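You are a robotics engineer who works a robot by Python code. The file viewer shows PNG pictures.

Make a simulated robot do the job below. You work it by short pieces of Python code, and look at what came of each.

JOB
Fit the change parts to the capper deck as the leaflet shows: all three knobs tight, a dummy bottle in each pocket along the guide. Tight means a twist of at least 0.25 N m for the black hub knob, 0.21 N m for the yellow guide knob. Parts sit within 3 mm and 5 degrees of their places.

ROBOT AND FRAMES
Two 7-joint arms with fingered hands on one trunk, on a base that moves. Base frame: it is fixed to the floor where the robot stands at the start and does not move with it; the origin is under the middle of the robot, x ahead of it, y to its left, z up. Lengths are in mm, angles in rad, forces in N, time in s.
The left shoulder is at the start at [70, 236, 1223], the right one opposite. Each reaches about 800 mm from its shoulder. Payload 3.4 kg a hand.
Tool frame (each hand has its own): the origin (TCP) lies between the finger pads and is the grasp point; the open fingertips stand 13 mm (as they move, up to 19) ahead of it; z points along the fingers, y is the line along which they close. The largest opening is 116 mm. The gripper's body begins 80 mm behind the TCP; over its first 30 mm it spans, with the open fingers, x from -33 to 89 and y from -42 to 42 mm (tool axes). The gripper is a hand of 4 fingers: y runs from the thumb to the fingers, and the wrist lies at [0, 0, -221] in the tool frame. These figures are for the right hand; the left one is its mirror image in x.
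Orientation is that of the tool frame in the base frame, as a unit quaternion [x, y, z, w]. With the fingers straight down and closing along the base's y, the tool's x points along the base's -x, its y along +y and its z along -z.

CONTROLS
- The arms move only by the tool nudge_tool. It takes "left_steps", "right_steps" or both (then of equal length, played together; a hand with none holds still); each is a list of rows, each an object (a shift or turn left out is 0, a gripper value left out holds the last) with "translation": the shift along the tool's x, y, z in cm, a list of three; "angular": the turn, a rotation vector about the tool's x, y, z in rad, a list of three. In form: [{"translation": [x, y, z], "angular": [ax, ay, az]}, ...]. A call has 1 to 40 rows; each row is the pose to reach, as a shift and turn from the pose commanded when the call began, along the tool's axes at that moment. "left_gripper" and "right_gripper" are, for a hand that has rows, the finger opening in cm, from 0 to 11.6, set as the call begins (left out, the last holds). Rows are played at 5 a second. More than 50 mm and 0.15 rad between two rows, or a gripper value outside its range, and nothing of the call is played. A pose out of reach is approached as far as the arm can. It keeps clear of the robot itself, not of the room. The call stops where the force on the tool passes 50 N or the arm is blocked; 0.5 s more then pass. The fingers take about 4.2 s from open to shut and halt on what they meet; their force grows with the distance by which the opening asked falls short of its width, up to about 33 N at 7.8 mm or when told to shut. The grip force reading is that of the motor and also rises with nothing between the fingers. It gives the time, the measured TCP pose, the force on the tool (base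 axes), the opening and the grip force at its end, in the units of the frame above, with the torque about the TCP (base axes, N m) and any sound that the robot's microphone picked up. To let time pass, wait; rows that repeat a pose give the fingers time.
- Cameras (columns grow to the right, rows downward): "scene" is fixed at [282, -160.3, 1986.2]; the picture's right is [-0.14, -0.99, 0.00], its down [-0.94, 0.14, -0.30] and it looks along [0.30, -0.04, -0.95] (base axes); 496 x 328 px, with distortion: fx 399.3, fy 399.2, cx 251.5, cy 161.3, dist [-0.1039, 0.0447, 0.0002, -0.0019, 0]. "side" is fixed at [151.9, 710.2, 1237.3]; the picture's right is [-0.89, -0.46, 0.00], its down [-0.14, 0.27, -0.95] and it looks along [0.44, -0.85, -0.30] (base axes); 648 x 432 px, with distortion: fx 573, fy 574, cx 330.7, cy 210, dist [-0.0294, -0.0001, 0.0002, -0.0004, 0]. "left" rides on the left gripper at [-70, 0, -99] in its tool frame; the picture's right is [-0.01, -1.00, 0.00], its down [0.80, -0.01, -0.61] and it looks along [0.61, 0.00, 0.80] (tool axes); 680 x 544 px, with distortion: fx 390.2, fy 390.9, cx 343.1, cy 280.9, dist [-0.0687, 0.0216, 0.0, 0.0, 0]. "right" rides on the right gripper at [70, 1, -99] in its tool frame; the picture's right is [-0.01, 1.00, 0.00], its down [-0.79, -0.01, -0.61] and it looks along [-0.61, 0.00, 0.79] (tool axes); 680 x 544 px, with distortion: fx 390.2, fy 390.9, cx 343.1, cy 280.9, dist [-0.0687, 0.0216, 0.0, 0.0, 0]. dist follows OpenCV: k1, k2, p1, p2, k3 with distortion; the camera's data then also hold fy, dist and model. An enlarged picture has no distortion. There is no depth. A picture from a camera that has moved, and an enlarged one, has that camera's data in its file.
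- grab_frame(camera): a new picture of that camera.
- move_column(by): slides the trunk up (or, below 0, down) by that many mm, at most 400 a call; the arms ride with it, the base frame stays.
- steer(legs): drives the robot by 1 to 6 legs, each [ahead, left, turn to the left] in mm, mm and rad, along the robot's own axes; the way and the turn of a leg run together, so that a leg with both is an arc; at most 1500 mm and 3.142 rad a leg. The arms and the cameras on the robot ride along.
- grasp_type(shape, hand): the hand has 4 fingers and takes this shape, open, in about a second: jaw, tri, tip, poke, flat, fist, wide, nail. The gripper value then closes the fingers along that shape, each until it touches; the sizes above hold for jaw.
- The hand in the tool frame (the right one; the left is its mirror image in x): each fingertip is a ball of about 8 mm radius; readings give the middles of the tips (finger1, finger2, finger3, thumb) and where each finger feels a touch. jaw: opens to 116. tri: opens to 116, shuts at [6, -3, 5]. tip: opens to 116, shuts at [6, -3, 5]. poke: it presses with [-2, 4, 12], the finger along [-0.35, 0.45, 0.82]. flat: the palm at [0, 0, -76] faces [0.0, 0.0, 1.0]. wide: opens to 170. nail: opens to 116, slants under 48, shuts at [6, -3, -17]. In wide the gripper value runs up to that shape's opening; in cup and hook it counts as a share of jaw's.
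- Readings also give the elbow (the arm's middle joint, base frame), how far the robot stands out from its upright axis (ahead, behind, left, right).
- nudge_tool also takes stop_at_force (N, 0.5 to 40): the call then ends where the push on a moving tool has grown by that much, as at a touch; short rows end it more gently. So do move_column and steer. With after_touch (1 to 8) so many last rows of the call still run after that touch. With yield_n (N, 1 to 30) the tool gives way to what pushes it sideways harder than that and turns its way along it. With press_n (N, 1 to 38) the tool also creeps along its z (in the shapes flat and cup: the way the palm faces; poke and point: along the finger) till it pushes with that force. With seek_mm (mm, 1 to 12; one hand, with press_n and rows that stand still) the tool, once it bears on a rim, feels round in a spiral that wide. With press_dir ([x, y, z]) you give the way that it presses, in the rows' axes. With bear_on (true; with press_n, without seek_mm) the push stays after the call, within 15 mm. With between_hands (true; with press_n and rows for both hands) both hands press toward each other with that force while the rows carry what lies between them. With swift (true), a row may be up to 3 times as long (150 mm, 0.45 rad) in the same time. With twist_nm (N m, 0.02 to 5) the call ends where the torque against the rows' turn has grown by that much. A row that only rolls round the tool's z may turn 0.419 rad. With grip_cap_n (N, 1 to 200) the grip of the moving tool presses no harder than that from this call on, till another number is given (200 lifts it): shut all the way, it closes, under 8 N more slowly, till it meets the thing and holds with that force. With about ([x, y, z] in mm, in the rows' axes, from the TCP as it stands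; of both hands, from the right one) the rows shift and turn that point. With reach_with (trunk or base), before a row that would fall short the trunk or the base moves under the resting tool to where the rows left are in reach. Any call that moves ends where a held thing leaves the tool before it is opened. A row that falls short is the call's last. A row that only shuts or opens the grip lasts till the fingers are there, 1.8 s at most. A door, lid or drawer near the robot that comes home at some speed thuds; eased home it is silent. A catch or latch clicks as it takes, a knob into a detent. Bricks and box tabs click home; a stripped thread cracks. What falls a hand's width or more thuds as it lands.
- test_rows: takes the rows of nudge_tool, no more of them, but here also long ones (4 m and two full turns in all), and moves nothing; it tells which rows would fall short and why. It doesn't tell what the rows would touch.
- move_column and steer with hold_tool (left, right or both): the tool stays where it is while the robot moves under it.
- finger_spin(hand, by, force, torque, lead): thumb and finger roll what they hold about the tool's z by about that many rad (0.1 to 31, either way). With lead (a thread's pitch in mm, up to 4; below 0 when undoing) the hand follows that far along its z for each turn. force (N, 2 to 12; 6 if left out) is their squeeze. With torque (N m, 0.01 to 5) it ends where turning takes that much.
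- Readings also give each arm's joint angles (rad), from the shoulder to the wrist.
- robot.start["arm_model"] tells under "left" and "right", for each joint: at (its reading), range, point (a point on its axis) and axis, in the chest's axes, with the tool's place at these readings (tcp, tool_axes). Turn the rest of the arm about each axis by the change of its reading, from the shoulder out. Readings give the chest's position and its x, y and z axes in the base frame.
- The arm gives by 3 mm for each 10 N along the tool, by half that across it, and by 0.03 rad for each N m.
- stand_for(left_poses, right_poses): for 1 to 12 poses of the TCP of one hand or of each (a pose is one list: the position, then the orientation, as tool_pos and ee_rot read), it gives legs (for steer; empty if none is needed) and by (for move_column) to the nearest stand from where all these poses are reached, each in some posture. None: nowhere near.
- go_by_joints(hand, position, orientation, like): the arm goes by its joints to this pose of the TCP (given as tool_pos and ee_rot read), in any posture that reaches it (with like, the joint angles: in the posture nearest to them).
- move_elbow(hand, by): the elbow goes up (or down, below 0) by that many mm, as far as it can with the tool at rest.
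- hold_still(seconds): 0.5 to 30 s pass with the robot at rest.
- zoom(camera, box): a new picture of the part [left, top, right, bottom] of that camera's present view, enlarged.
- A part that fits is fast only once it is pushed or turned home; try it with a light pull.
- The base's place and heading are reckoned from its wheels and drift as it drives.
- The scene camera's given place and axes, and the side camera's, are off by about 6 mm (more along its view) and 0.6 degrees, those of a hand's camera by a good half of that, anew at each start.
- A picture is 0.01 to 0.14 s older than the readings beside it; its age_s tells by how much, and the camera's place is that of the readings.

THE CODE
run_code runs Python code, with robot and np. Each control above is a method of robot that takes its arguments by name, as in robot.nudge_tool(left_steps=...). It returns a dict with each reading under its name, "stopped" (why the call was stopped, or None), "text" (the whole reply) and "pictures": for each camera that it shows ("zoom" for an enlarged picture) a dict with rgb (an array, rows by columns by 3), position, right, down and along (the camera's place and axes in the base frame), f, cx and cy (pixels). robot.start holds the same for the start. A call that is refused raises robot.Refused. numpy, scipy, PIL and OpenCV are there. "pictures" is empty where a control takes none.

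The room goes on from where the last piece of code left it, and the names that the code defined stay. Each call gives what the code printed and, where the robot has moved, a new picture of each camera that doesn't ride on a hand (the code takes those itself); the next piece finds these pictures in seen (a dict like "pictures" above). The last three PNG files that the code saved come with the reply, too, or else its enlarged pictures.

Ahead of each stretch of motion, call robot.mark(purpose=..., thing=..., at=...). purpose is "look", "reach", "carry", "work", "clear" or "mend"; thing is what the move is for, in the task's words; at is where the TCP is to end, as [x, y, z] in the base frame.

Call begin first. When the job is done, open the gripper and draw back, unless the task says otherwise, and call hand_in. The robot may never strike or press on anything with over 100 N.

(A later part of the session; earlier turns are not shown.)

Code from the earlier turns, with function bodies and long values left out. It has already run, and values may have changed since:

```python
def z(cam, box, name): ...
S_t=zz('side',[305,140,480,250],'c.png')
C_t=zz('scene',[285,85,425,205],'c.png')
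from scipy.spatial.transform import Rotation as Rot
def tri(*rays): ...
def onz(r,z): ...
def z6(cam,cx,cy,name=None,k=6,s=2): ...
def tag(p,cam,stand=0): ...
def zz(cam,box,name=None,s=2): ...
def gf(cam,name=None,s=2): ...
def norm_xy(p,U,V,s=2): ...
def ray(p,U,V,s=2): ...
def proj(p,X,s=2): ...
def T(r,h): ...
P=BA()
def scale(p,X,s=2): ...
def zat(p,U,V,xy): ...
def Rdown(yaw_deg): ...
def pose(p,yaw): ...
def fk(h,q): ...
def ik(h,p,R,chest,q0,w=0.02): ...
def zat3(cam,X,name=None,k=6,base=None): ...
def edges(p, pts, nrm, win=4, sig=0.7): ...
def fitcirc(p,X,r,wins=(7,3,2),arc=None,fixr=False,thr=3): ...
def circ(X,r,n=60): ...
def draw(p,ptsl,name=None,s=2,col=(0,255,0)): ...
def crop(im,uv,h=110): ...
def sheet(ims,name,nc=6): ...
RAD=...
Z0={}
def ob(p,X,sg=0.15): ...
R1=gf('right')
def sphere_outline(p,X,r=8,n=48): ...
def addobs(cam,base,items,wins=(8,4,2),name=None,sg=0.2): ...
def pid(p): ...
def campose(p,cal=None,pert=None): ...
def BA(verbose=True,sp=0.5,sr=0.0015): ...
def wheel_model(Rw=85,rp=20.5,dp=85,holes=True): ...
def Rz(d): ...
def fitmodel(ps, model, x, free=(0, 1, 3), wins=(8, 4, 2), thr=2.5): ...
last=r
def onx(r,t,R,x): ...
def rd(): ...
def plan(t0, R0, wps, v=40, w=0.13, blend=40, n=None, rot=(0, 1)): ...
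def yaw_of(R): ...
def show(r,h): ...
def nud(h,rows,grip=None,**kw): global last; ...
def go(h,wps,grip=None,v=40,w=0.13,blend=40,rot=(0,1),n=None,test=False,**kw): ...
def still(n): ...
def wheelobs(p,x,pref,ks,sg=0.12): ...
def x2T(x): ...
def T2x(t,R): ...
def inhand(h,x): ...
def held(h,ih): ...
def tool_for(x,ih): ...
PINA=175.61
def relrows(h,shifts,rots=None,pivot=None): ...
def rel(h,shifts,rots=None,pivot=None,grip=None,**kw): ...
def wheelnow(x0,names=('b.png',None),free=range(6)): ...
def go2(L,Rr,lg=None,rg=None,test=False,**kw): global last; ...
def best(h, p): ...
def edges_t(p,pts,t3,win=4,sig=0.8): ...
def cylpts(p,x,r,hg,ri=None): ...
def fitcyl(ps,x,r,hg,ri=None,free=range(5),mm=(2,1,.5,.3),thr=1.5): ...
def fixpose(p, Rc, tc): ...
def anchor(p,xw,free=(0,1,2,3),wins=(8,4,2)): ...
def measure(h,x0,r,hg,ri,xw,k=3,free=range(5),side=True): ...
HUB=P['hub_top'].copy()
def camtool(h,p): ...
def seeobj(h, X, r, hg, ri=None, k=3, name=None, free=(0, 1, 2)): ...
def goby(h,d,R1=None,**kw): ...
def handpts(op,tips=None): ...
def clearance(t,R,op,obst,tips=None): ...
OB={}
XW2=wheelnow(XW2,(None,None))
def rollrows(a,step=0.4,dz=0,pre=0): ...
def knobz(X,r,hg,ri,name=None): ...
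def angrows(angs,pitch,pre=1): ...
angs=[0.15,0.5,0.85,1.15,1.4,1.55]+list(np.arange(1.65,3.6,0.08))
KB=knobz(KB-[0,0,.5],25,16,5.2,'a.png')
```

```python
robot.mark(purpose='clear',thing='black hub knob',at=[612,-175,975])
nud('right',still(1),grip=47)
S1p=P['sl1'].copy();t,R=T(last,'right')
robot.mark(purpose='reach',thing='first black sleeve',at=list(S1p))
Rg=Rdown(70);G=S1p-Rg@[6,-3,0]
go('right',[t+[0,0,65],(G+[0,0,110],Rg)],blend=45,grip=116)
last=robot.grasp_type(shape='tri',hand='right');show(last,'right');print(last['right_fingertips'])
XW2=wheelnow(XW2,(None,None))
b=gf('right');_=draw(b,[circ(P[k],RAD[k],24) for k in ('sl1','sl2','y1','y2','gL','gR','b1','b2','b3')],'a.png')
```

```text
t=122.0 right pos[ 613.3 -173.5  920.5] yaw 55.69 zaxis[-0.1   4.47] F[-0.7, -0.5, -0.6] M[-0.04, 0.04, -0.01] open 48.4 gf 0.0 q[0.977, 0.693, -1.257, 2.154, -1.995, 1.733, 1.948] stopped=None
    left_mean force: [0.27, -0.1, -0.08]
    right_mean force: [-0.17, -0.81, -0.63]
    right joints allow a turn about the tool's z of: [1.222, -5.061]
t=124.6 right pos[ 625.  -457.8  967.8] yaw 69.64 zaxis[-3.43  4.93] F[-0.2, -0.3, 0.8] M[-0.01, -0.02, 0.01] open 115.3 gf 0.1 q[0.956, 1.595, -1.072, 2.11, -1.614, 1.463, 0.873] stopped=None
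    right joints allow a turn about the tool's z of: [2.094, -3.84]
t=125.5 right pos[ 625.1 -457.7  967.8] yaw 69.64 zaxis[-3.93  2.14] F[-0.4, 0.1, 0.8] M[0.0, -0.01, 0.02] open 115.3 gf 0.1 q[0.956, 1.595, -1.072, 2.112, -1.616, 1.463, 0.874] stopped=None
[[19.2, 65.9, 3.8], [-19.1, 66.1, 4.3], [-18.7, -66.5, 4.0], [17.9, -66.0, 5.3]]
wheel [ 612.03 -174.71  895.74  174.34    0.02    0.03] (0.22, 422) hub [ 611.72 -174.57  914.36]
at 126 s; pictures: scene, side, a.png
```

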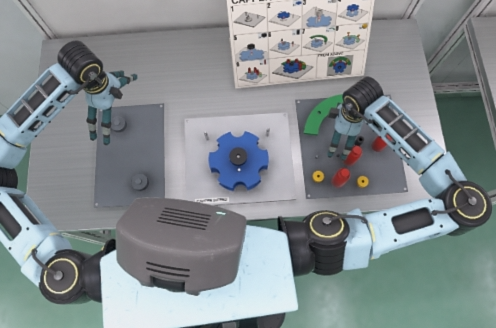

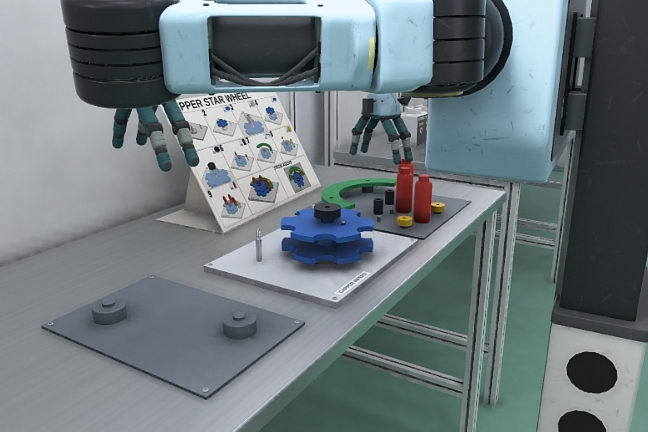

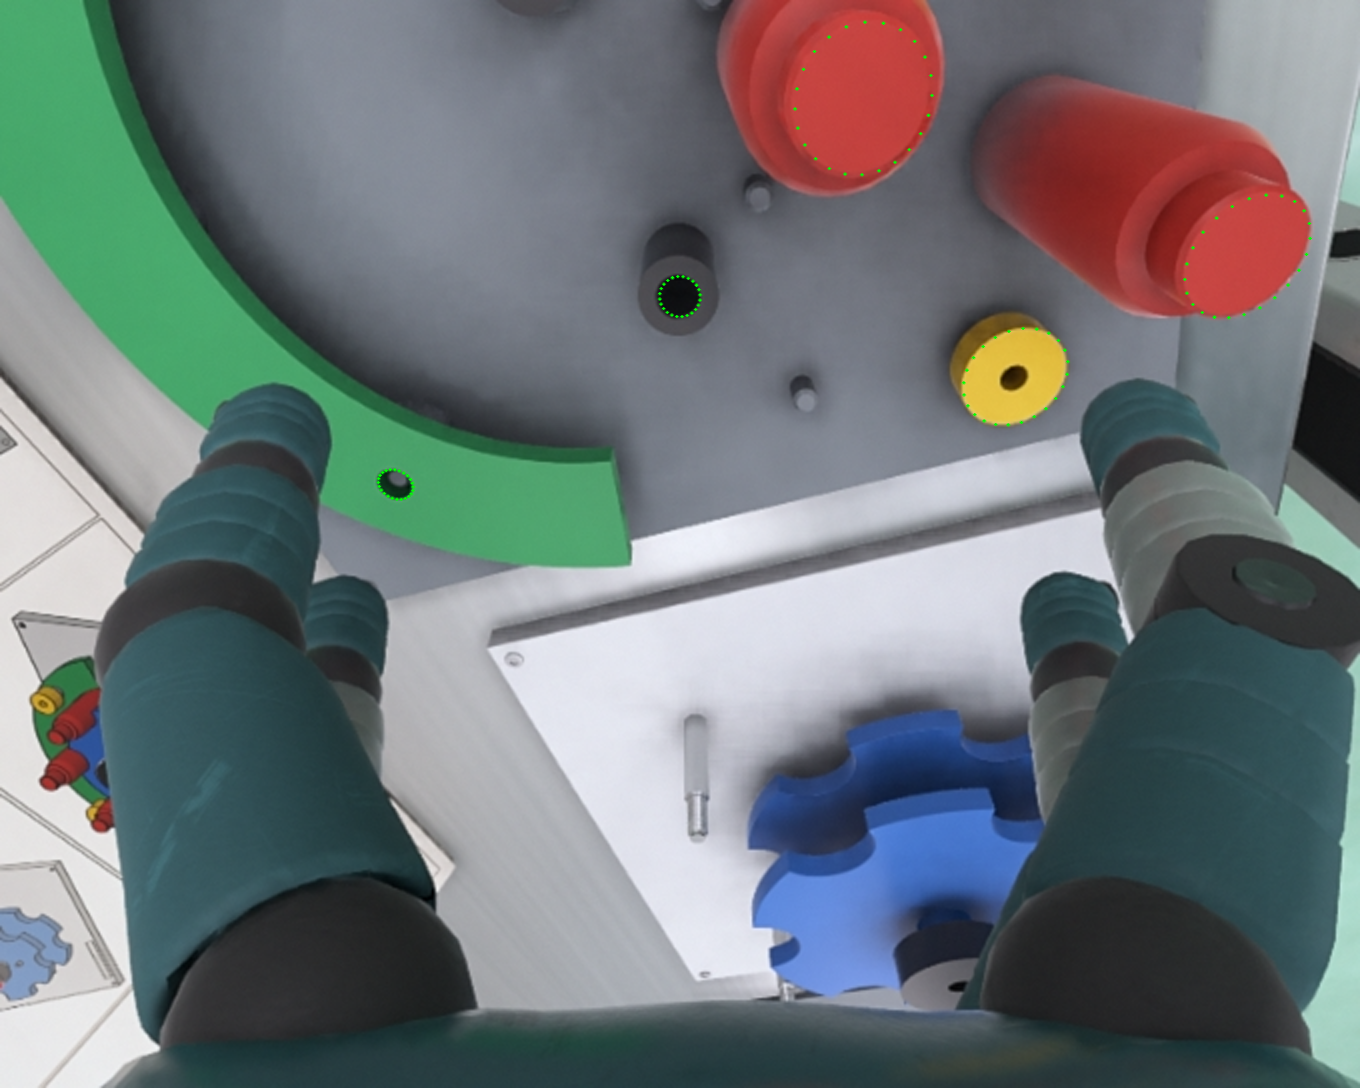

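```python
go('right',[(G+[0,0,30],Rg)],grip=38,n=12);print(last['right_fingertips'])
d,x=seeobj('right',S1p,11,34,5.6,k=3.5,name='b.png',free=(0,1));print(d,T(last,'right')[1].T@d)
b=gf('right','a.png')
```

```text
t=128.3 right pos[ 625.9 -457.2  890. ] yaw 70.05 zaxis[3.28 2.3 ] F[0.3, -0.5, 0.7] M[0.01, 0.0, 0.01] open 37.6 gf 0.1 q[0.824, 1.52, -1.173, 2.04, -1.766, 1.272, 0.885] stopped=None
    right joints allow a turn about the tool's z of: [2.094, -3.84]
[[19.2, 27.2, 4.8], [-19.3, 26.1, 5.2], [-18.5, -26.6, 4.2], [17.2, -27.8, 5.5]]
  cyl ['right'] [ 628.18 -463.11  858.52    0.      0.  ] med 0.09 n 98 / 141
  cyl ['right'] [ 628.15 -463.1   858.52    0.      0.  ] med 0.08 n 107 / 126
[  1.1   -7.19 -29.82] [ 6.48 -3.42 29.8 ]
at 128 s; pictures: scene, side, b.png, a.png
```

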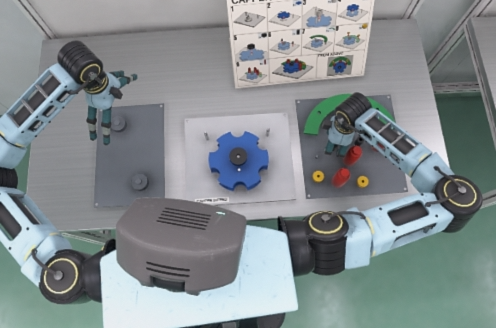

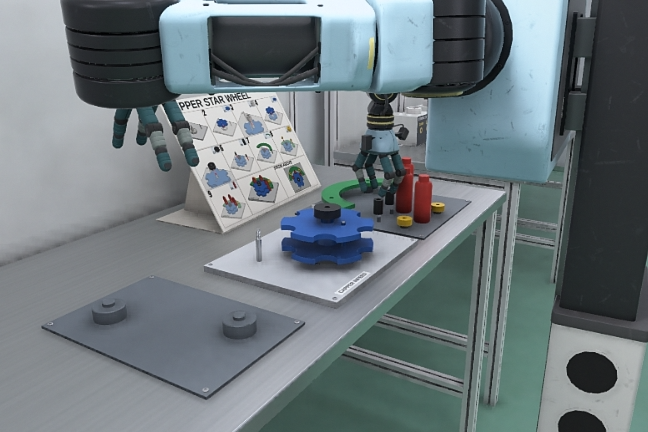

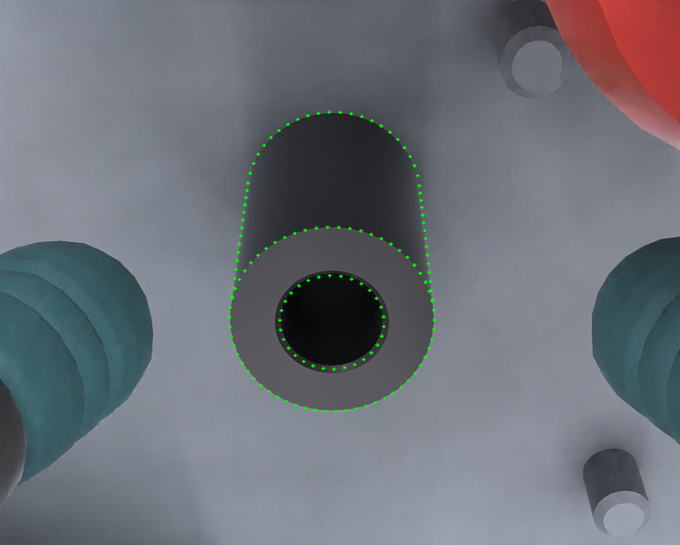

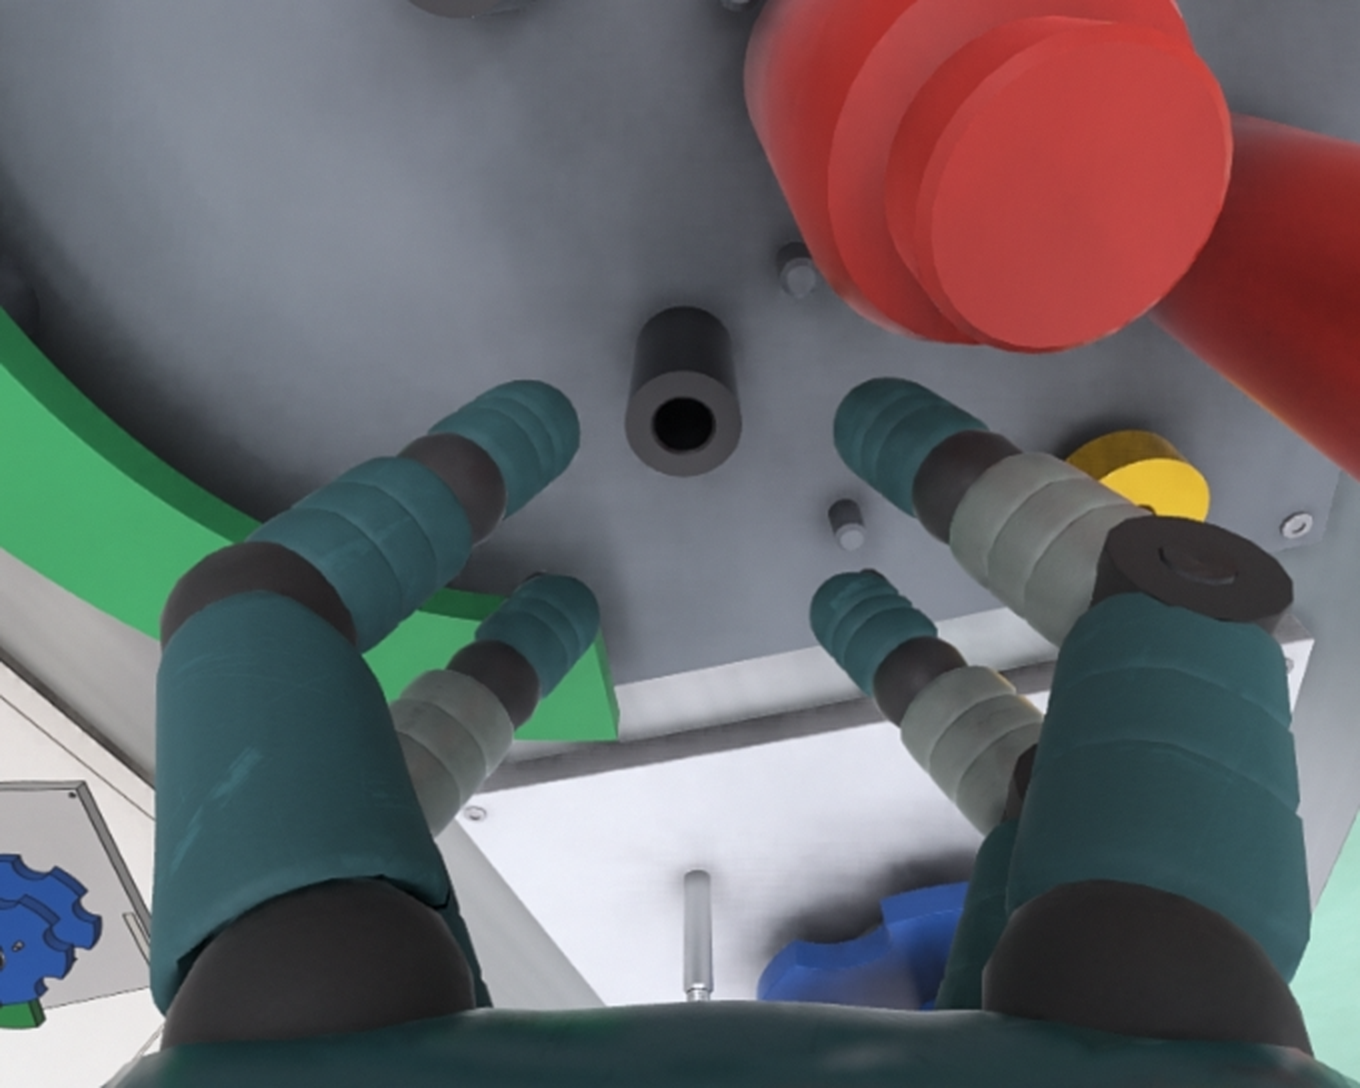

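```python
gm=(P['gL']+P['gR'])/2;d=P['gL']-P['gR'];ga=np.degrees(np.arctan2(d[1],d[0]))-90
sm=(P['studL']+P['studR'])/2;off=Rz(PINA-180).T@(sm-HUB);print('stud mid',off,np.linalg.norm(P['studL']-P['studR'])/2,np.linalg.norm(d)/2,ga)
gc=gm-Rz(ga)@[off[0],0,0]
for uv in((944,386),(1017,404),(521,364),(438,369),(725,519),(725,578),(850,487),(620,560)):
    X=Rz(ga).T@(onz(ray(R1,*uv),gm[2])-gc);print(X,np.hypot(*X[:2]),np.degrees(np.arctan2(X[1],X[0])))
def guide_model(ri=106,ro=146,A=80,hx=88.3,hy=91.3,hr=5.6):
    pts=[];nr=[]
    for a in np.radians(np.arange(-A+2,A-1.9,2)):
        n=np.array([np.cos(a),np.sin(a),0]);pts+=[ri*n,ro*n];nr+=[n,n]
    for s in(1,-1):
        a=np.radians(A*s)
        for r in np.linspace(ri+3,ro-3,14): pts.append(r*np.array([np.cos(a),np.sin(a),0]));nr.append([-np.sin(a),np.cos(a),0])
        for a in np.radians(np.arange(0,360,15)):
            n=np.array([np.cos(a),np.sin(a),0]);pts.append(np.array([hx,s*hy,0])+hr*n);nr.append(n)
    return np.array(pts),np.array(nr)
C_g=C_t
for ri,ro,A in((106,146,80),(106.5,146.5,80),(107,147,80),(105,145,80),(107,147,78),(107,147,79)):
    y=fitmodel([C_g,R1,S_t],guide_model(ri,ro,A),np.r_[gc,ga,0,0],free=range(4),wins=(5,3,2));print(ri,ro,A,y[0],y[2:])
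```

```text
stud mid [ 88.21  -0.02 -21.88] 91.21333805536972 91.365655210904 -4.38920224181399
[ 18.63 104.08   0.  ] 105.73511961798245 79.84954217195089
[ 25.33 143.76   0.  ] 145.97846982027022 80.00734326878478
[  21.4  -103.61    0.  ] 105.79475849341856 -78.33115785889036
[  26.34 -144.4     0.  ] 146.78669436664143 -79.6645792363406
[105.     3.52   0.  ] 105.05740596571981 1.9190903055665487
[146.28   7.51   0.  ] 146.47131050036472 2.937575369053071
[79.83 68.52  0.  ] 105.2007777392266 40.6386478329489
[137.2 -53.8   0. ] 147.37092423514298 -21.412879840574515
106 146 80 [ 639.97 -522.16  855.04   -4.43    0.      0.  ] (0.51, 390)
106.5 146.5 80 [ 640.21 -522.31  854.92   -4.43    0.      0.  ] (0.46, 435)
107 147 80 [ 640.03 -522.48  854.9    -4.4     0.      0.  ] (0.25, 442)
105 145 80 [ 640.24 -522.48  854.95   -4.38    0.      0.  ] (0.25, 474)
107 147 78 [ 639.98 -522.49  854.86   -4.4     0.      0.  ] (0.25, 363)
107 147 79 [ 639.87 -522.48  854.86   -4.37    0.      0.  ] (0.42, 362)
at 128 s; pictures: none, as the robot has not moved
```

```python
GM=guide_model(105,147,80)
y=fitmodel([C_g,S_t],GM,np.r_[gc,ga,0,0],free=range(4),wins=(5,3,2));XG=y[0];print(y[0],y[2:])
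def guide_obs(x): return {f'g{a}':(x[:3]+Rz(x[3]+a)@[126,0,0],21 if abs(a)<72 else 24,x[2]) for a in range(-72,73,6)}
def cl(t,R,op,O):
    r=clearance(t,R,op,O);k=min(r,key=r.get);return k,r[k]
DECK={'wheel':(HUB,85,896),'knob':(HUB,25,924)}
for k in('sl1','sl2'):
    O={**{a:b for a,b in OB.items() if a!=k and not(k=='sl2' and a=='sl1')},**guide_obs(XG)}
    for px in(19,-19):
        print(k,px,[(yw,)+cl(P[k]-Rdown(yw)@[px,0,-3],Rdown(yw),32,O) for yw in range(30,260,15)])
for k in('studL','studR'):
    for px in(19,-19):
        print(k,px,[(yw,cl(np.r_[P[k][:2],866.7]-Rdown(yw)@[px,0,-3],Rdown(yw),32,DECK)[1]) for yw in range(15,330,15)])
```

```text
[ 640.3  -522.53  854.88   -4.4     0.      0.  ] (0.01, 454)
sl1 19 [(30, 'b2t', 6.5), (45, 'b2t', 6.5), (60, 'b2t', 6.8), (75, 'g72', 4.8), (90, 'g72', 6.2), (105, 'b2', 1.0), (120, 'b2', -8.2), (135, 'b2', -10.6), (150, 'b2', -5.8), (165, 'b2', -20.8), (180, 'b2', -20.0), (195, 'b2', -9.5), (210, 'b2', -1.1), (225, 'b2', 4.2), (240, 'b2', -5.7), (255, 'b2', -14.4)]
sl1 -19 [(30, 'b2', -1.1), (45, 'b2', 4.2), (60, 'b2', -5.7), (75, 'b2', -14.4), (90, 'b2', -24.9), (105, 'b2', -13.5), (120, 'b2', -8.2), (135, 'b2', -10.6), (150, 'b2', -4.1), (165, 'b2', 6.6), (180, 'g72', 5.3), (195, 'g72', 5.5), (210, 'g72', 11.3), (225, 'g72', 17.7), (240, 'g72', 9.4), (255, 'g72', 4.8)]
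sl2 19 [(30, 'b2', -0.4), (45, 'b2', -7.6), (60, 'b2', -6.8), (75, 'b2', -9.8), (90, 'b2', -22.1), (105, 'b2', -14.5), (120, 'b2', -4.6), (135, 'b3', -0.3), (150, 'b3', -10.0), (165, 'b3', -13.0), (180, 'b2', -16.2), (195, 'b3', -21.2), (210, 'b3', -21.7), (225, 'b3', -11.9), (240, 'b2', -6.8), (255, 'b2', 1.2)]
sl2 -19 [(30, 'b3', -21.7), (45, 'b3', -11.9), (60, 'b2', -6.8), (75, 'b2', 1.2), (90, 'b3', -7.4), (105, 'b3', -15.5), (120, 'b3', -26.8), (135, 'b3', -14.8), (150, 'b3', -10.0), (165, 'b3', -13.0), (180, 'b3', -6.4), (195, 'b3', 4.4), (210, 'b2', -0.4), (225, 'b2', -7.6), (240, 'b2', -6.8), (255, 'b2', -9.8)]
studL 19 [(15, 19.6), (30, 30.5), (45, 34.4), (60, 25.7), (75, 14.4), (90, 4.1), (105, -3.3), (120, -8.4), (135, -9.6), (150, -13.4), (165, -18.2), (180, -19.6), (195, -16.2), (210, -7.4), (225, -3.2), (240, -12.1), (255, -18.7), (270, -19.6), (285, -15.3), (300, -9.6), (315, -9.6)]
studL -19 [(15, -16.2), (30, -7.4), (45, -3.2), (60, -12.1), (75, -18.7), (90, -19.6), (105, -15.3), (120, -9.6), (135, -9.6), (150, -6.5), (165, -0.4), (180, 8.6), (195, 19.6), (210, 30.5), (225, 34.4), (240, 25.7), (255, 14.4), (270, 4.1), (285, -3.3), (300, -8.4), (315, -9.6)]
studR 19 [(15, -4.1), (30, -8.7), (45, -9.3), (60, -14.6), (75, -18.7), (90, -19.6), (105, -15.2), (120, -6.2), (135, -4.1), (150, -13.3), (165, -19.2), (180, -19.6), (195, -14.6), (210, -9.6), (225, -9.3), (240, -5.8), (255, 0.6), (270, 10.0), (285, 21.1), (300, 31.7), (315, 33.7)]
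studR -19 [(15, -14.6), (30, -9.6), (45, -9.3), (60, -5.8), (75, 0.6), (90, 10.0), (105, 21.1), (120, 31.7), (135, 33.7), (150, 24.4), (165, 13.1), (180, 3.0), (195, -4.1), (210, -8.7), (225, -9.3), (240, -14.6), (255, -18.7), (270, -19.6), (285, -15.2), (300, -6.2), (315, -4.1)]
at 128 s; pictures: none, as the robot has not moved
```

```python
d,x=seeobj('right',S1p,11,34,5.6,k=3.5,free=(0,1))
Rg=Rdown(64);t,R=T(last,'right');G=t+d-Rg@[19,0,-3]
robot.mark(purpose='reach',thing='first black sleeve',at=list(G))
go('right',[G+[0,0,18],(G,Rg)],v=14,blend=12,grip=32,rot=(0,.6))
d,x=seeobj('right',S1p,11,34,5.6,k=3,name='b.png',free=(0,1,2));e=T(last,'right')[1].T@d;print(e)
if abs(e[0]-19)<1.8 and abs(e[1])<2:
    nud('right',still(1),grip=12,grip_cap_n=10);print(last['right_fingertips'])
    d,x=seeobj('right',S1p,11,34,5.6,k=3,name='c.png',free=range(5));print(T(last,'right')[1].T@d)
b=gf('right','a.png',1)
```

```text
cyl ['right'] [ 628.18 -463.11  858.52    0.      0.  ] med 0.09 n 98 / 141
  cyl ['right'] [ 628.16 -463.1   858.52    0.      0.  ] med 0.08 n 108 / 125
t=129.6 right pos[ 635.1 -446.7  856.2] yaw 64.27 zaxis[-3.39 -2.13] F[-0.7, 1.0, 0.9] M[0.01, 0.0, -0.03] open 31.0 gf 0.1 q[0.787, 1.419, -1.197, 1.967, -1.841, 1.248, 1.016] stopped=None
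    right joints allow a turn about the tool's z of: [1.92, -4.014]
  cyl ['right'] [ 628.42 -464.06  858.52    0.      0.  ] med 0.09 n 91 / 142
  cyl ['right'] [ 628.57 -463.73  857.79    0.      0.  ] med 0.03 n 111 / 131
[19.32 -0.1  -1.76]
t=130.8 right pos[ 635.2 -446.8  855.9] yaw 64.52 zaxis[-1.69 -1.07] F[0.0, 0.9, -0.5] M[0.0, 0.03, -0.02] open 16.7 gf 10.0 q[0.787, 1.419, -1.197, 1.967, -1.841, 1.246, 1.016] stopped=None
    left_mean force: [0.04, -0.03, 0.03]
    right_mean force: [-0.37, 0.23, -0.28]
    right_touch: [[17.9, 9.7, 3.4], -, -, [18.4, -10.4, 3.8]]
    right joints allow a turn about the tool's z of: [1.92, -4.014]
[[18.5, 16.1, 3.7], [-19.8, 7.0, 1.9], [-19.4, -5.2, 0.7], [18.9, -15.7, 3.8]]
  cyl ['right'] [ 629.13 -463.56  858.52    0.      0.  ] med 0.14 n 75 / 140
  cyl ['right'] [ 628.94 -463.87  859.31    0.04   -0.3 ] med 0.04 n 101 / 127
[19.32 -0.44 -3.5 ]
at 131 s; pictures: scene, side, b.png, c.png, a.png
```

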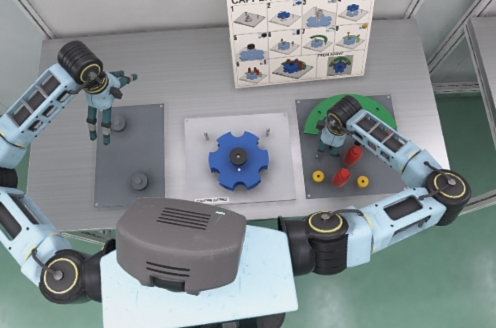

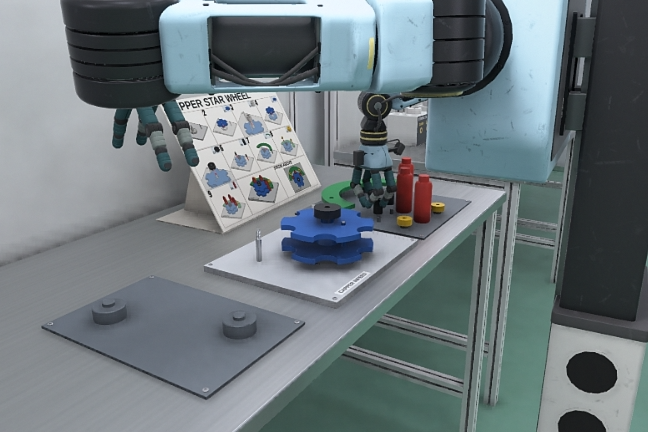

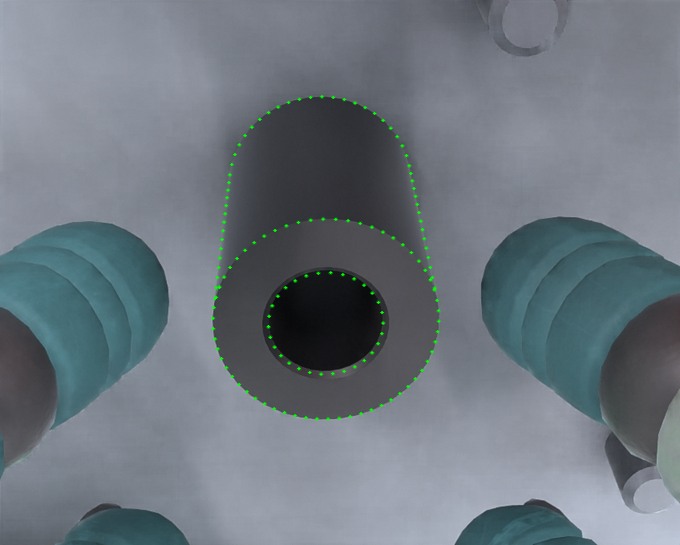

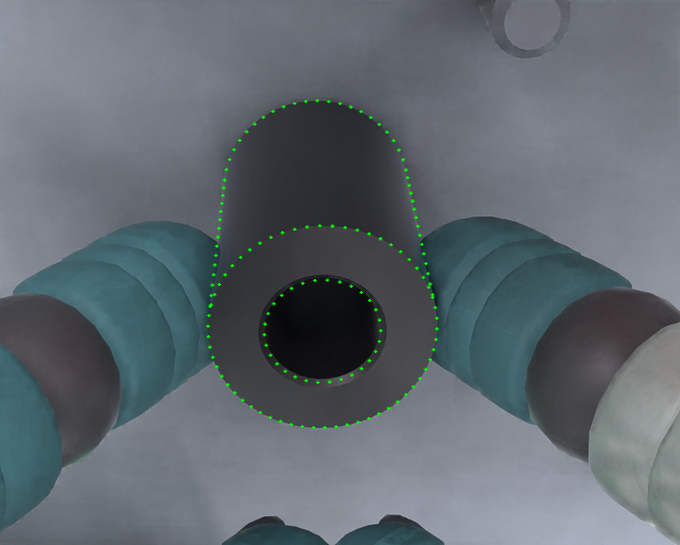

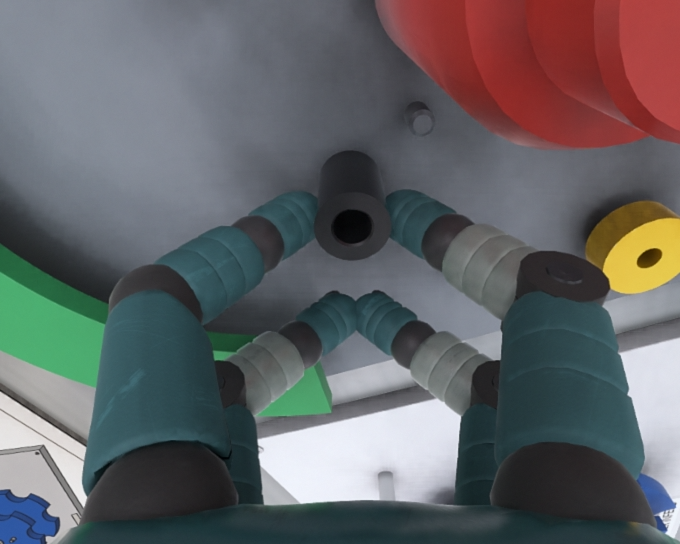

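```python
SL=P['studL'].copy();SR=P['studR'].copy();print(SL,SR)
Rt=Rdown(50);Gt=np.r_[SL[:2],933]-Rt@[19.3,-0.3,-2.8]
robot.mark(purpose='carry',thing='first black sleeve',at=list(Gt-[0,0,66]))
t,R=T(last,'right');wp=[[t[0],t[1],955],Gt+[0,0,26],(Gt,Rt)]
go('right',wp,blend=[55,22],v=36,test=True)
go('right',wp,blend=[55,22],v=36,rot=(0.15,0.9))
xs,pp=measure('right',np.r_[SL[:2],last['right_tool_pos'][2]+3,0,0],11,34,6.1,XW2,k=3);print(SL)
```

```text
[706.63 -90.4  892.48] [ 692.73 -272.29  892.49]
16 every row is in reach
right fingertips at the last pose, as now bent (base frame): [[697.0, -80.0, 924.0], [728.0, -56.0, 927.0], [737.0, -64.0, 928.0], [722.0, -100.0, 925.0]]
t=134.7 right pos[723.1 -74.9 928. ] yaw 49.95 zaxis[ 5.32 -1.94] F[-0.6, -0.4, 0.0] M[-0.01, 0.0, 0.03] open 14.9 gf 10.5 q[1.157, 0.225, -1.286, 1.494, -2.0, 1.71, 1.874] stopped=None
    right_touch: [[18.0, 11.7, 4.8], -, -, [19.7, -11.4, 4.3]]
    right joints allow a turn about the tool's z of: [1.396, -4.887]
  anchor [0.85 1.25 0.45 0.04 0.   0.  ] (0.03, 20)
  cyl ['right'] [709.52 -88.5  931.     0.     0.  ] med 0.16 n 67 / 142
  cyl ['right', 'side'] [709.1  -88.74 931.78  -0.23  -1.04] med 0.05 n 207 / 235
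[706.63 -90.4  892.48]
at 135 s; pictures: scene, side, a.png, b.png, c.png
```

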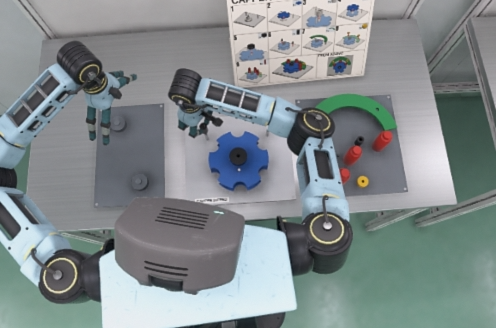

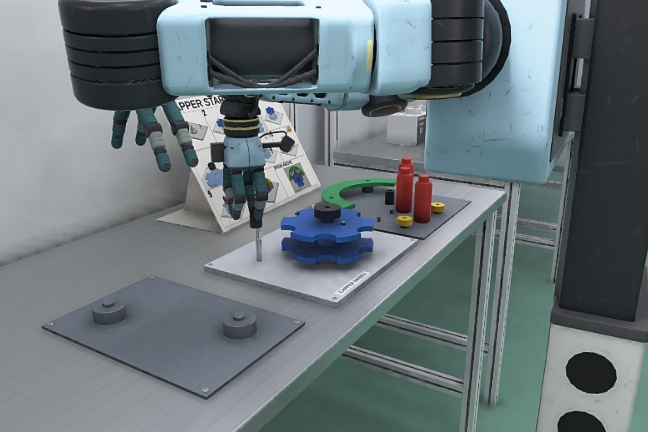

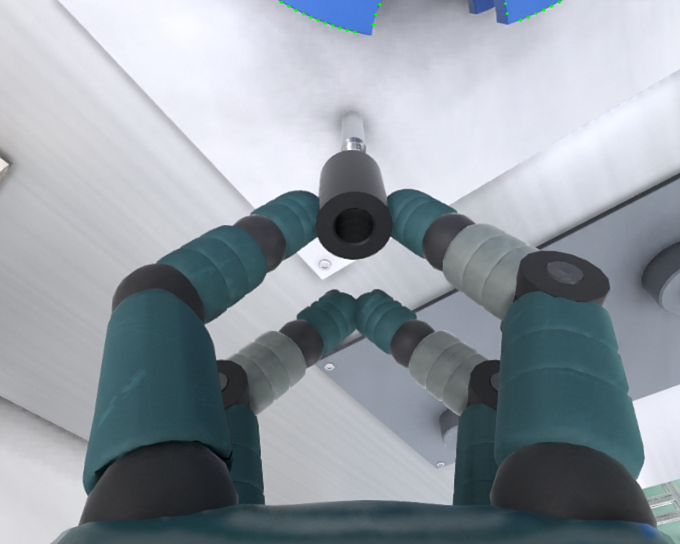

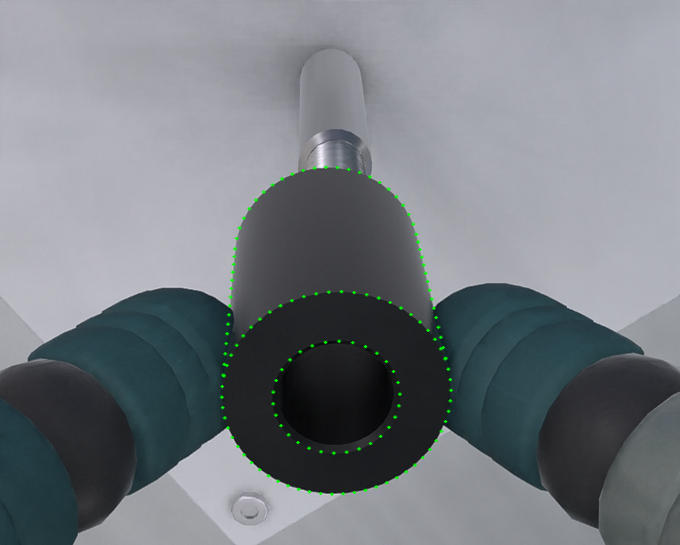

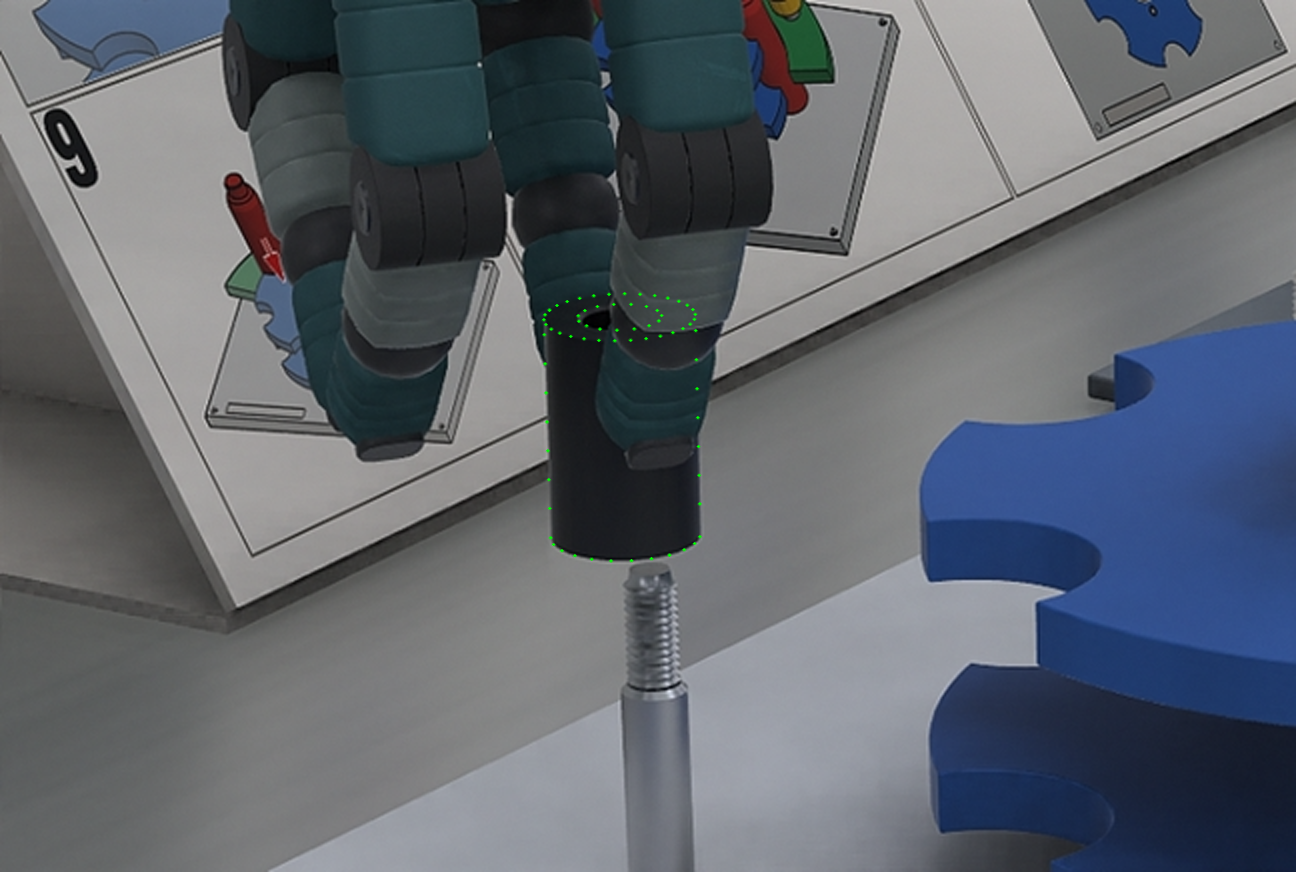

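```python
def restud(pp,S,xs,r,hg,ri,free=range(5)):
    b,ph,ps=pp
    a=fitcyl([ph],np.r_[S[:2],873.2,0,0],5,40.5,None,free=(0,1),mm=(1.5,1,.5,.3))
    ph2=fixpose(ph,np.eye(3),np.r_[S[:2]-a[:2],0])
    return fitcyl([ph2,ps],xs,r,hg,ri,free=free)
print(fitcyl([pp[2],Z0['scene','studL'],Z0['side','studL']],np.r_[SL[:2],873.2,0,0],5,40.5,None,free=(0,1,2)))
print(fitcyl([Z0['scene','studR'],Z0['side','studR']],np.r_[SR[:2],873.2,0,0],5,40.5,None,free=(0,1,2)))
x2=restud(pp,SL,xs,11,34,6.1)
assert np.linalg.norm(x2[:2]-xs[:2])<1.5
d=SL[:2]-x2[:2]
zs=[0.8,2.5,5,8,12,16,20,23,25.5,28,32,37,42,47,52,57,61,63.5,65,66]
rel('right',[[d[0],d[1],-z] for z in zs],[-x2[3],-x2[4],0],pivot=x2[:3],stop_at_force=4)
ps=zat3('side',np.r_[SL[:2],870],'a.png');fitcyl([ps],np.r_[SL[:2],867,0,0],11,34,6.1,free=(2,))
```

```text
cyl ['side', 'scene', 'side'] [706.74 -90.4  873.48   0.     0.  ] med 0.08 n 199 / 260
[706.74 -90.4  873.48   0.     0.  ]
  cyl ['scene', 'side'] [ 692.81 -272.38  872.44    0.      0.  ] med 0.12 n 110 / 174
[ 692.81 -272.38  872.44    0.      0.  ]
  cyl ['right'] [706.85 -90.11 873.2    0.     0.  ] med 0.04 n 80 / 82
  cyl ['right', 'side'] [708.94 -88.97 931.69  -0.17  -1.11] med 0.07 n 181 / 227
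t=139.7 right pos[719.6 -77.2 863. ] yaw 49.54 zaxis[-14.39  -2.23] F[0.4, -0.5, 0.5] M[0.05, 0.01, -0.02] open 14.9 gf 10.0 q[1.066, 0.216, -1.353, 1.407, -2.061, 1.585, 1.834] stopped=None
    right_touch: [[18.2, 11.2, 4.8], -, -, [18.8, -10.8, 3.1]]
    right joints allow a turn about the tool's z of: [1.571, -4.887]
  cyl ['side'] [706.63 -90.4  866.08   0.     0.  ] med 0.16 n 36 / 72
at 140 s; pictures: scene, side, a.png
```

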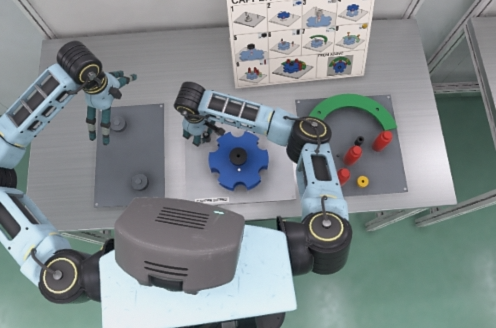

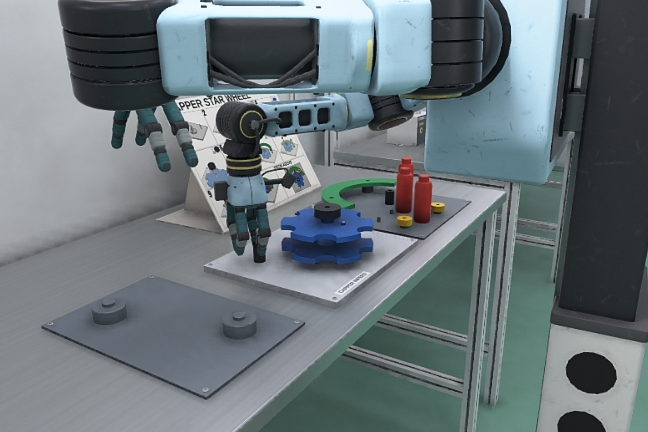

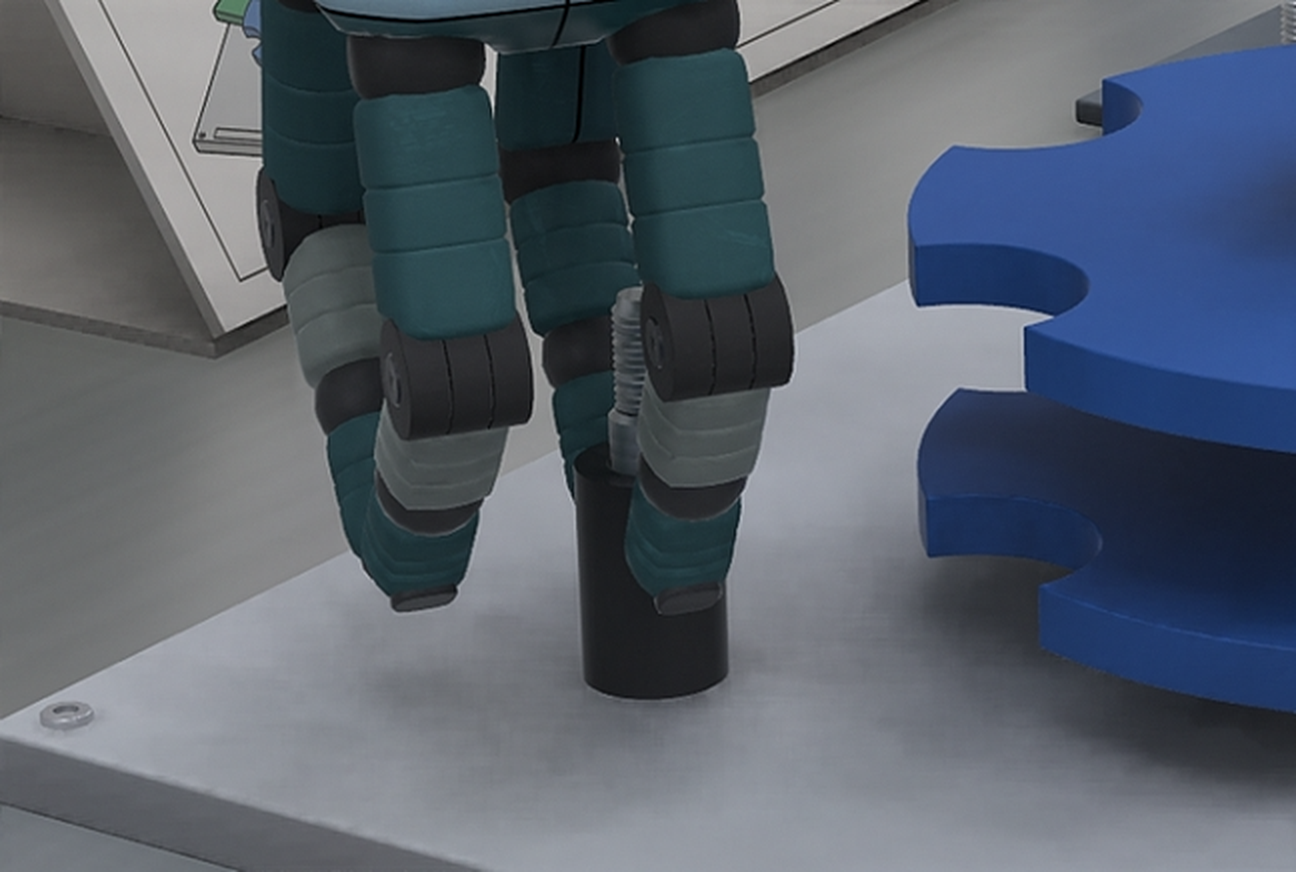

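```python
S2p=P['sl2'].copy()
O={**{a:b for a,b in OB.items() if a not in('sl1','sl2')},**guide_obs(XG)}
for yw in range(192,210,3):
    r=clearance(S2p-Rdown(yw)@[-19,0,-3],Rdown(yw),30,O);print(yw,{k:r[k] for k in('b2','b3','b2t','b3t')},cl(S2p-Rdown(yw)@[-19,0,-3],Rdown(yw),16,O))
def pathclear(h,rows,op,O):
    t,R=T(last,h);out=[]
    for r in rows: out.append(cl(t+R@np.array(r['translation'])*10,R@Rot.from_rotvec(r['angular']).as_matrix(),op,O))
    return min(out,key=lambda a:a[1])
robot.mark(purpose='clear',thing='first black sleeve',at=[720,-77,930])
nud('right',still(1),grip=30)
Rg=Rdown(200);G=S2p-Rg@[-19,0,-3];t,R=T(last,'right')
robot.mark(purpose='reach',thing='second black sleeve',at=list(G))
wp=[[t[0],t[1],945],[710,-400,945],G+[40,10,75],(G+[10,3,30],Rg)]
rows=plan(t,R,wp,v=40,w=0.145,blend=[35,80,40],rot=(0.08,0.85))
c=pathclear('right',rows,30,{**O,**DECK,'sr':(SR,5,893)});tx=robot.test_rows(right_steps=rows)['text'];print(len(rows),c,tx)
assert c[1]>6 and tx.startswith('every')
nud('right',rows)
d,x=seeobj('right',S2p,11,34,6.1,k=3.5,name='b.png',free=(0,1));print(T(last,'right')[1].T@d)
b=gf('right','a.png',1)
```

```text
192 {'b2': 12.7, 'b3': 2.3, 'b2t': 19.7, 'b3t': 9.3} ('b3', 3.2)
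195 {'b2': 10.4, 'b3': 4.5, 'b2t': 17.4, 'b3t': 11.5} ('b3', 5.3)
198 {'b2': 8.2, 'b3': 6.8, 'b2t': 15.2, 'b3t': 13.8} ('b3', 7.3)
201 {'b2': 6.0, 'b3': 9.1, 'b2t': 13.0, 'b3t': 16.1} ('b2', 7.2)
204 {'b2': 3.9, 'b3': 11.4, 'b2t': 10.9, 'b3t': 18.4} ('b2', 5.3)
207 {'b2': 1.8, 'b3': 13.7, 'b2t': 8.8, 'b3t': 20.7} ('b2', 3.5)
t=140.9 right pos[719.5 -77.4 862.8] yaw 49.54 zaxis[-14.39  -2.23] F[0.0, 0.6, -0.3] M[0.02, -0.01, 0.03] open 30.1 gf 0.1 q[1.066, 0.216, -1.354, 1.407, -2.061, 1.585, 1.834] stopped=None
    left_mean force: [0.17, -0.08, -0.11]
    right_mean force: [0.23, 0.4, 0.37]
    right joints allow a turn about the tool's z of: [1.571, -4.887]
26 ('b2', 18.0) every row is in reach
right fingertips at the last pose, as now bent (base frame): [[685.0, -550.0, 880.0], [649.0, -562.0, 881.0], [634.0, -521.0, 881.0], [668.0, -507.0, 881.0]]
t=147.3 right pos[ 657.9 -536.   884.3] yaw -160.08 zaxis[1.97 0.35] F[-0.7, 0.1, -0.6] M[0.01, -0.01, -0.01] open 30.2 gf 0.1 q[0.99, 1.485, -1.311, 1.733, -1.674, 1.26, -1.665] stopped=None
    right joints allow a turn about the tool's z of: [4.538, -1.222]
  cyl ['right'] [ 631.21 -542.79  858.54    0.      0.  ] med 0.05 n 116 / 142
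  cyl ['right'] [ 631.21 -542.8   858.54    0.      0.  ] med 0.05 n 135 / 139
[-29.05  -0.5   24.47]
at 147 s; pictures: scene, side, b.png, a.png
```

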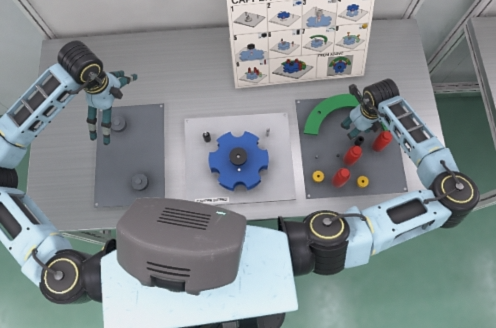

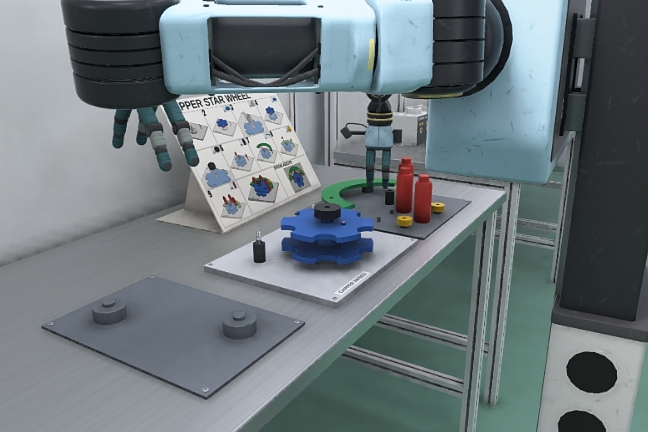

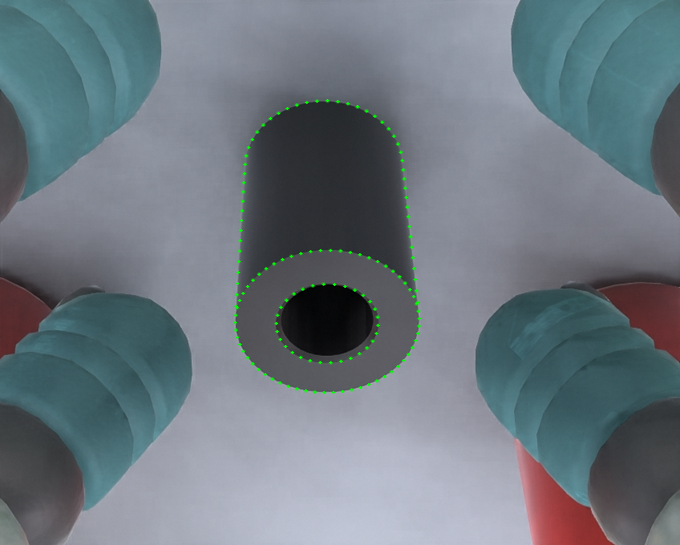

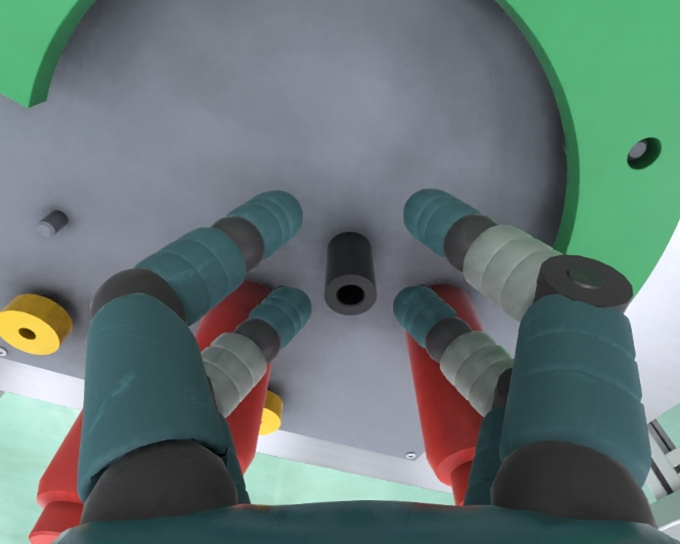

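```python
d,x=seeobj('right',x[:3],11,34,6.1,k=3.5);print(T(last,'right')[1].T@d)
Rg=Rdown(199.5);t,R=T(last,'right');G=t+d-Rg@[-19,0,-3]
go('right',[(G,Rg)],v=12)
d,x=seeobj('right',S2p,11,34,6.1,k=3,name='b.png',free=(0,1,2));e=T(last,'right')[1].T@d;print(e)
if abs(e[0]+19)<1.8 and abs(e[1])<2:
    nud('right',still(1),grip=12,grip_cap_n=10);print(last['right_fingertips'])
    d,x=seeobj('right',S2p,11,34,6.1,k=3,name='c.png',free=range(5));e=T(last,'right')[1].T@d;print(e)
b=gf('right','a.png',1)
```

```text
cyl ['right'] [ 631.22 -542.79  858.54    0.      0.  ] med 0.05 n 117 / 142
  cyl ['right'] [ 630.91 -542.91  858.11    0.      0.  ] med 0.03 n 137 / 138
[-29.37  -0.5   24.89]
t=148.5 right pos[ 648.8 -539.2  857.7] yaw -159.96 zaxis[1.97 0.35] F[-0.2, -0.1, 0.5] M[-0.03, 0.01, 0.02] open 30.2 gf 0.0 q[0.939, 1.484, -1.34, 1.721, -1.689, 1.18, -1.667] stopped=None
    right joints allow a turn about the tool's z of: [4.538, -1.222]
  cyl ['right'] [ 631.83 -543.47  858.54    0.      0.  ] med 0.06 n 117 / 142
  cyl ['right'] [ 631.52 -543.6   858.14    0.      0.  ] med 0.02 n 134 / 138
[-19.47   0.34  -1.52]
t=151.8 right pos[ 648.8 -539.2  857.7] yaw -159.96 zaxis[1.97 0.35] F[-0.2, -0.3, -0.2] M[0.01, 0.05, 0.0] open 17.2 gf 9.9 q[0.939, 1.485, -1.34, 1.721, -1.689, 1.18, -1.667] stopped=None
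    left_mean force: [-0.03, -0.06, 0.0]
    right_mean force: [-0.12, 0.14, 0.0]
    right_touch: [-, [-19.6, 10.1, 3.7], [-17.6, -10.9, 3.6], -]
    right joints allow a turn about the tool's z of: [4.538, -1.222]
[[19.1, 7.3, 0.6], [-19.5, 15.8, 4.1], [-18.7, -16.9, 3.9], [18.0, -11.5, 1.8]]
  cyl ['right'] [ 631.15 -542.51  858.54    0.      0.  ] med 0.14 n 73 / 141
  cyl ['right'] [ 631.34 -542.31  858.82   -0.9    -0.68] med 0.02 n 127 / 138
[-19.19  -0.92  -2.2 ]
at 152 s; pictures: scene, side, b.png, c.png, a.png
```

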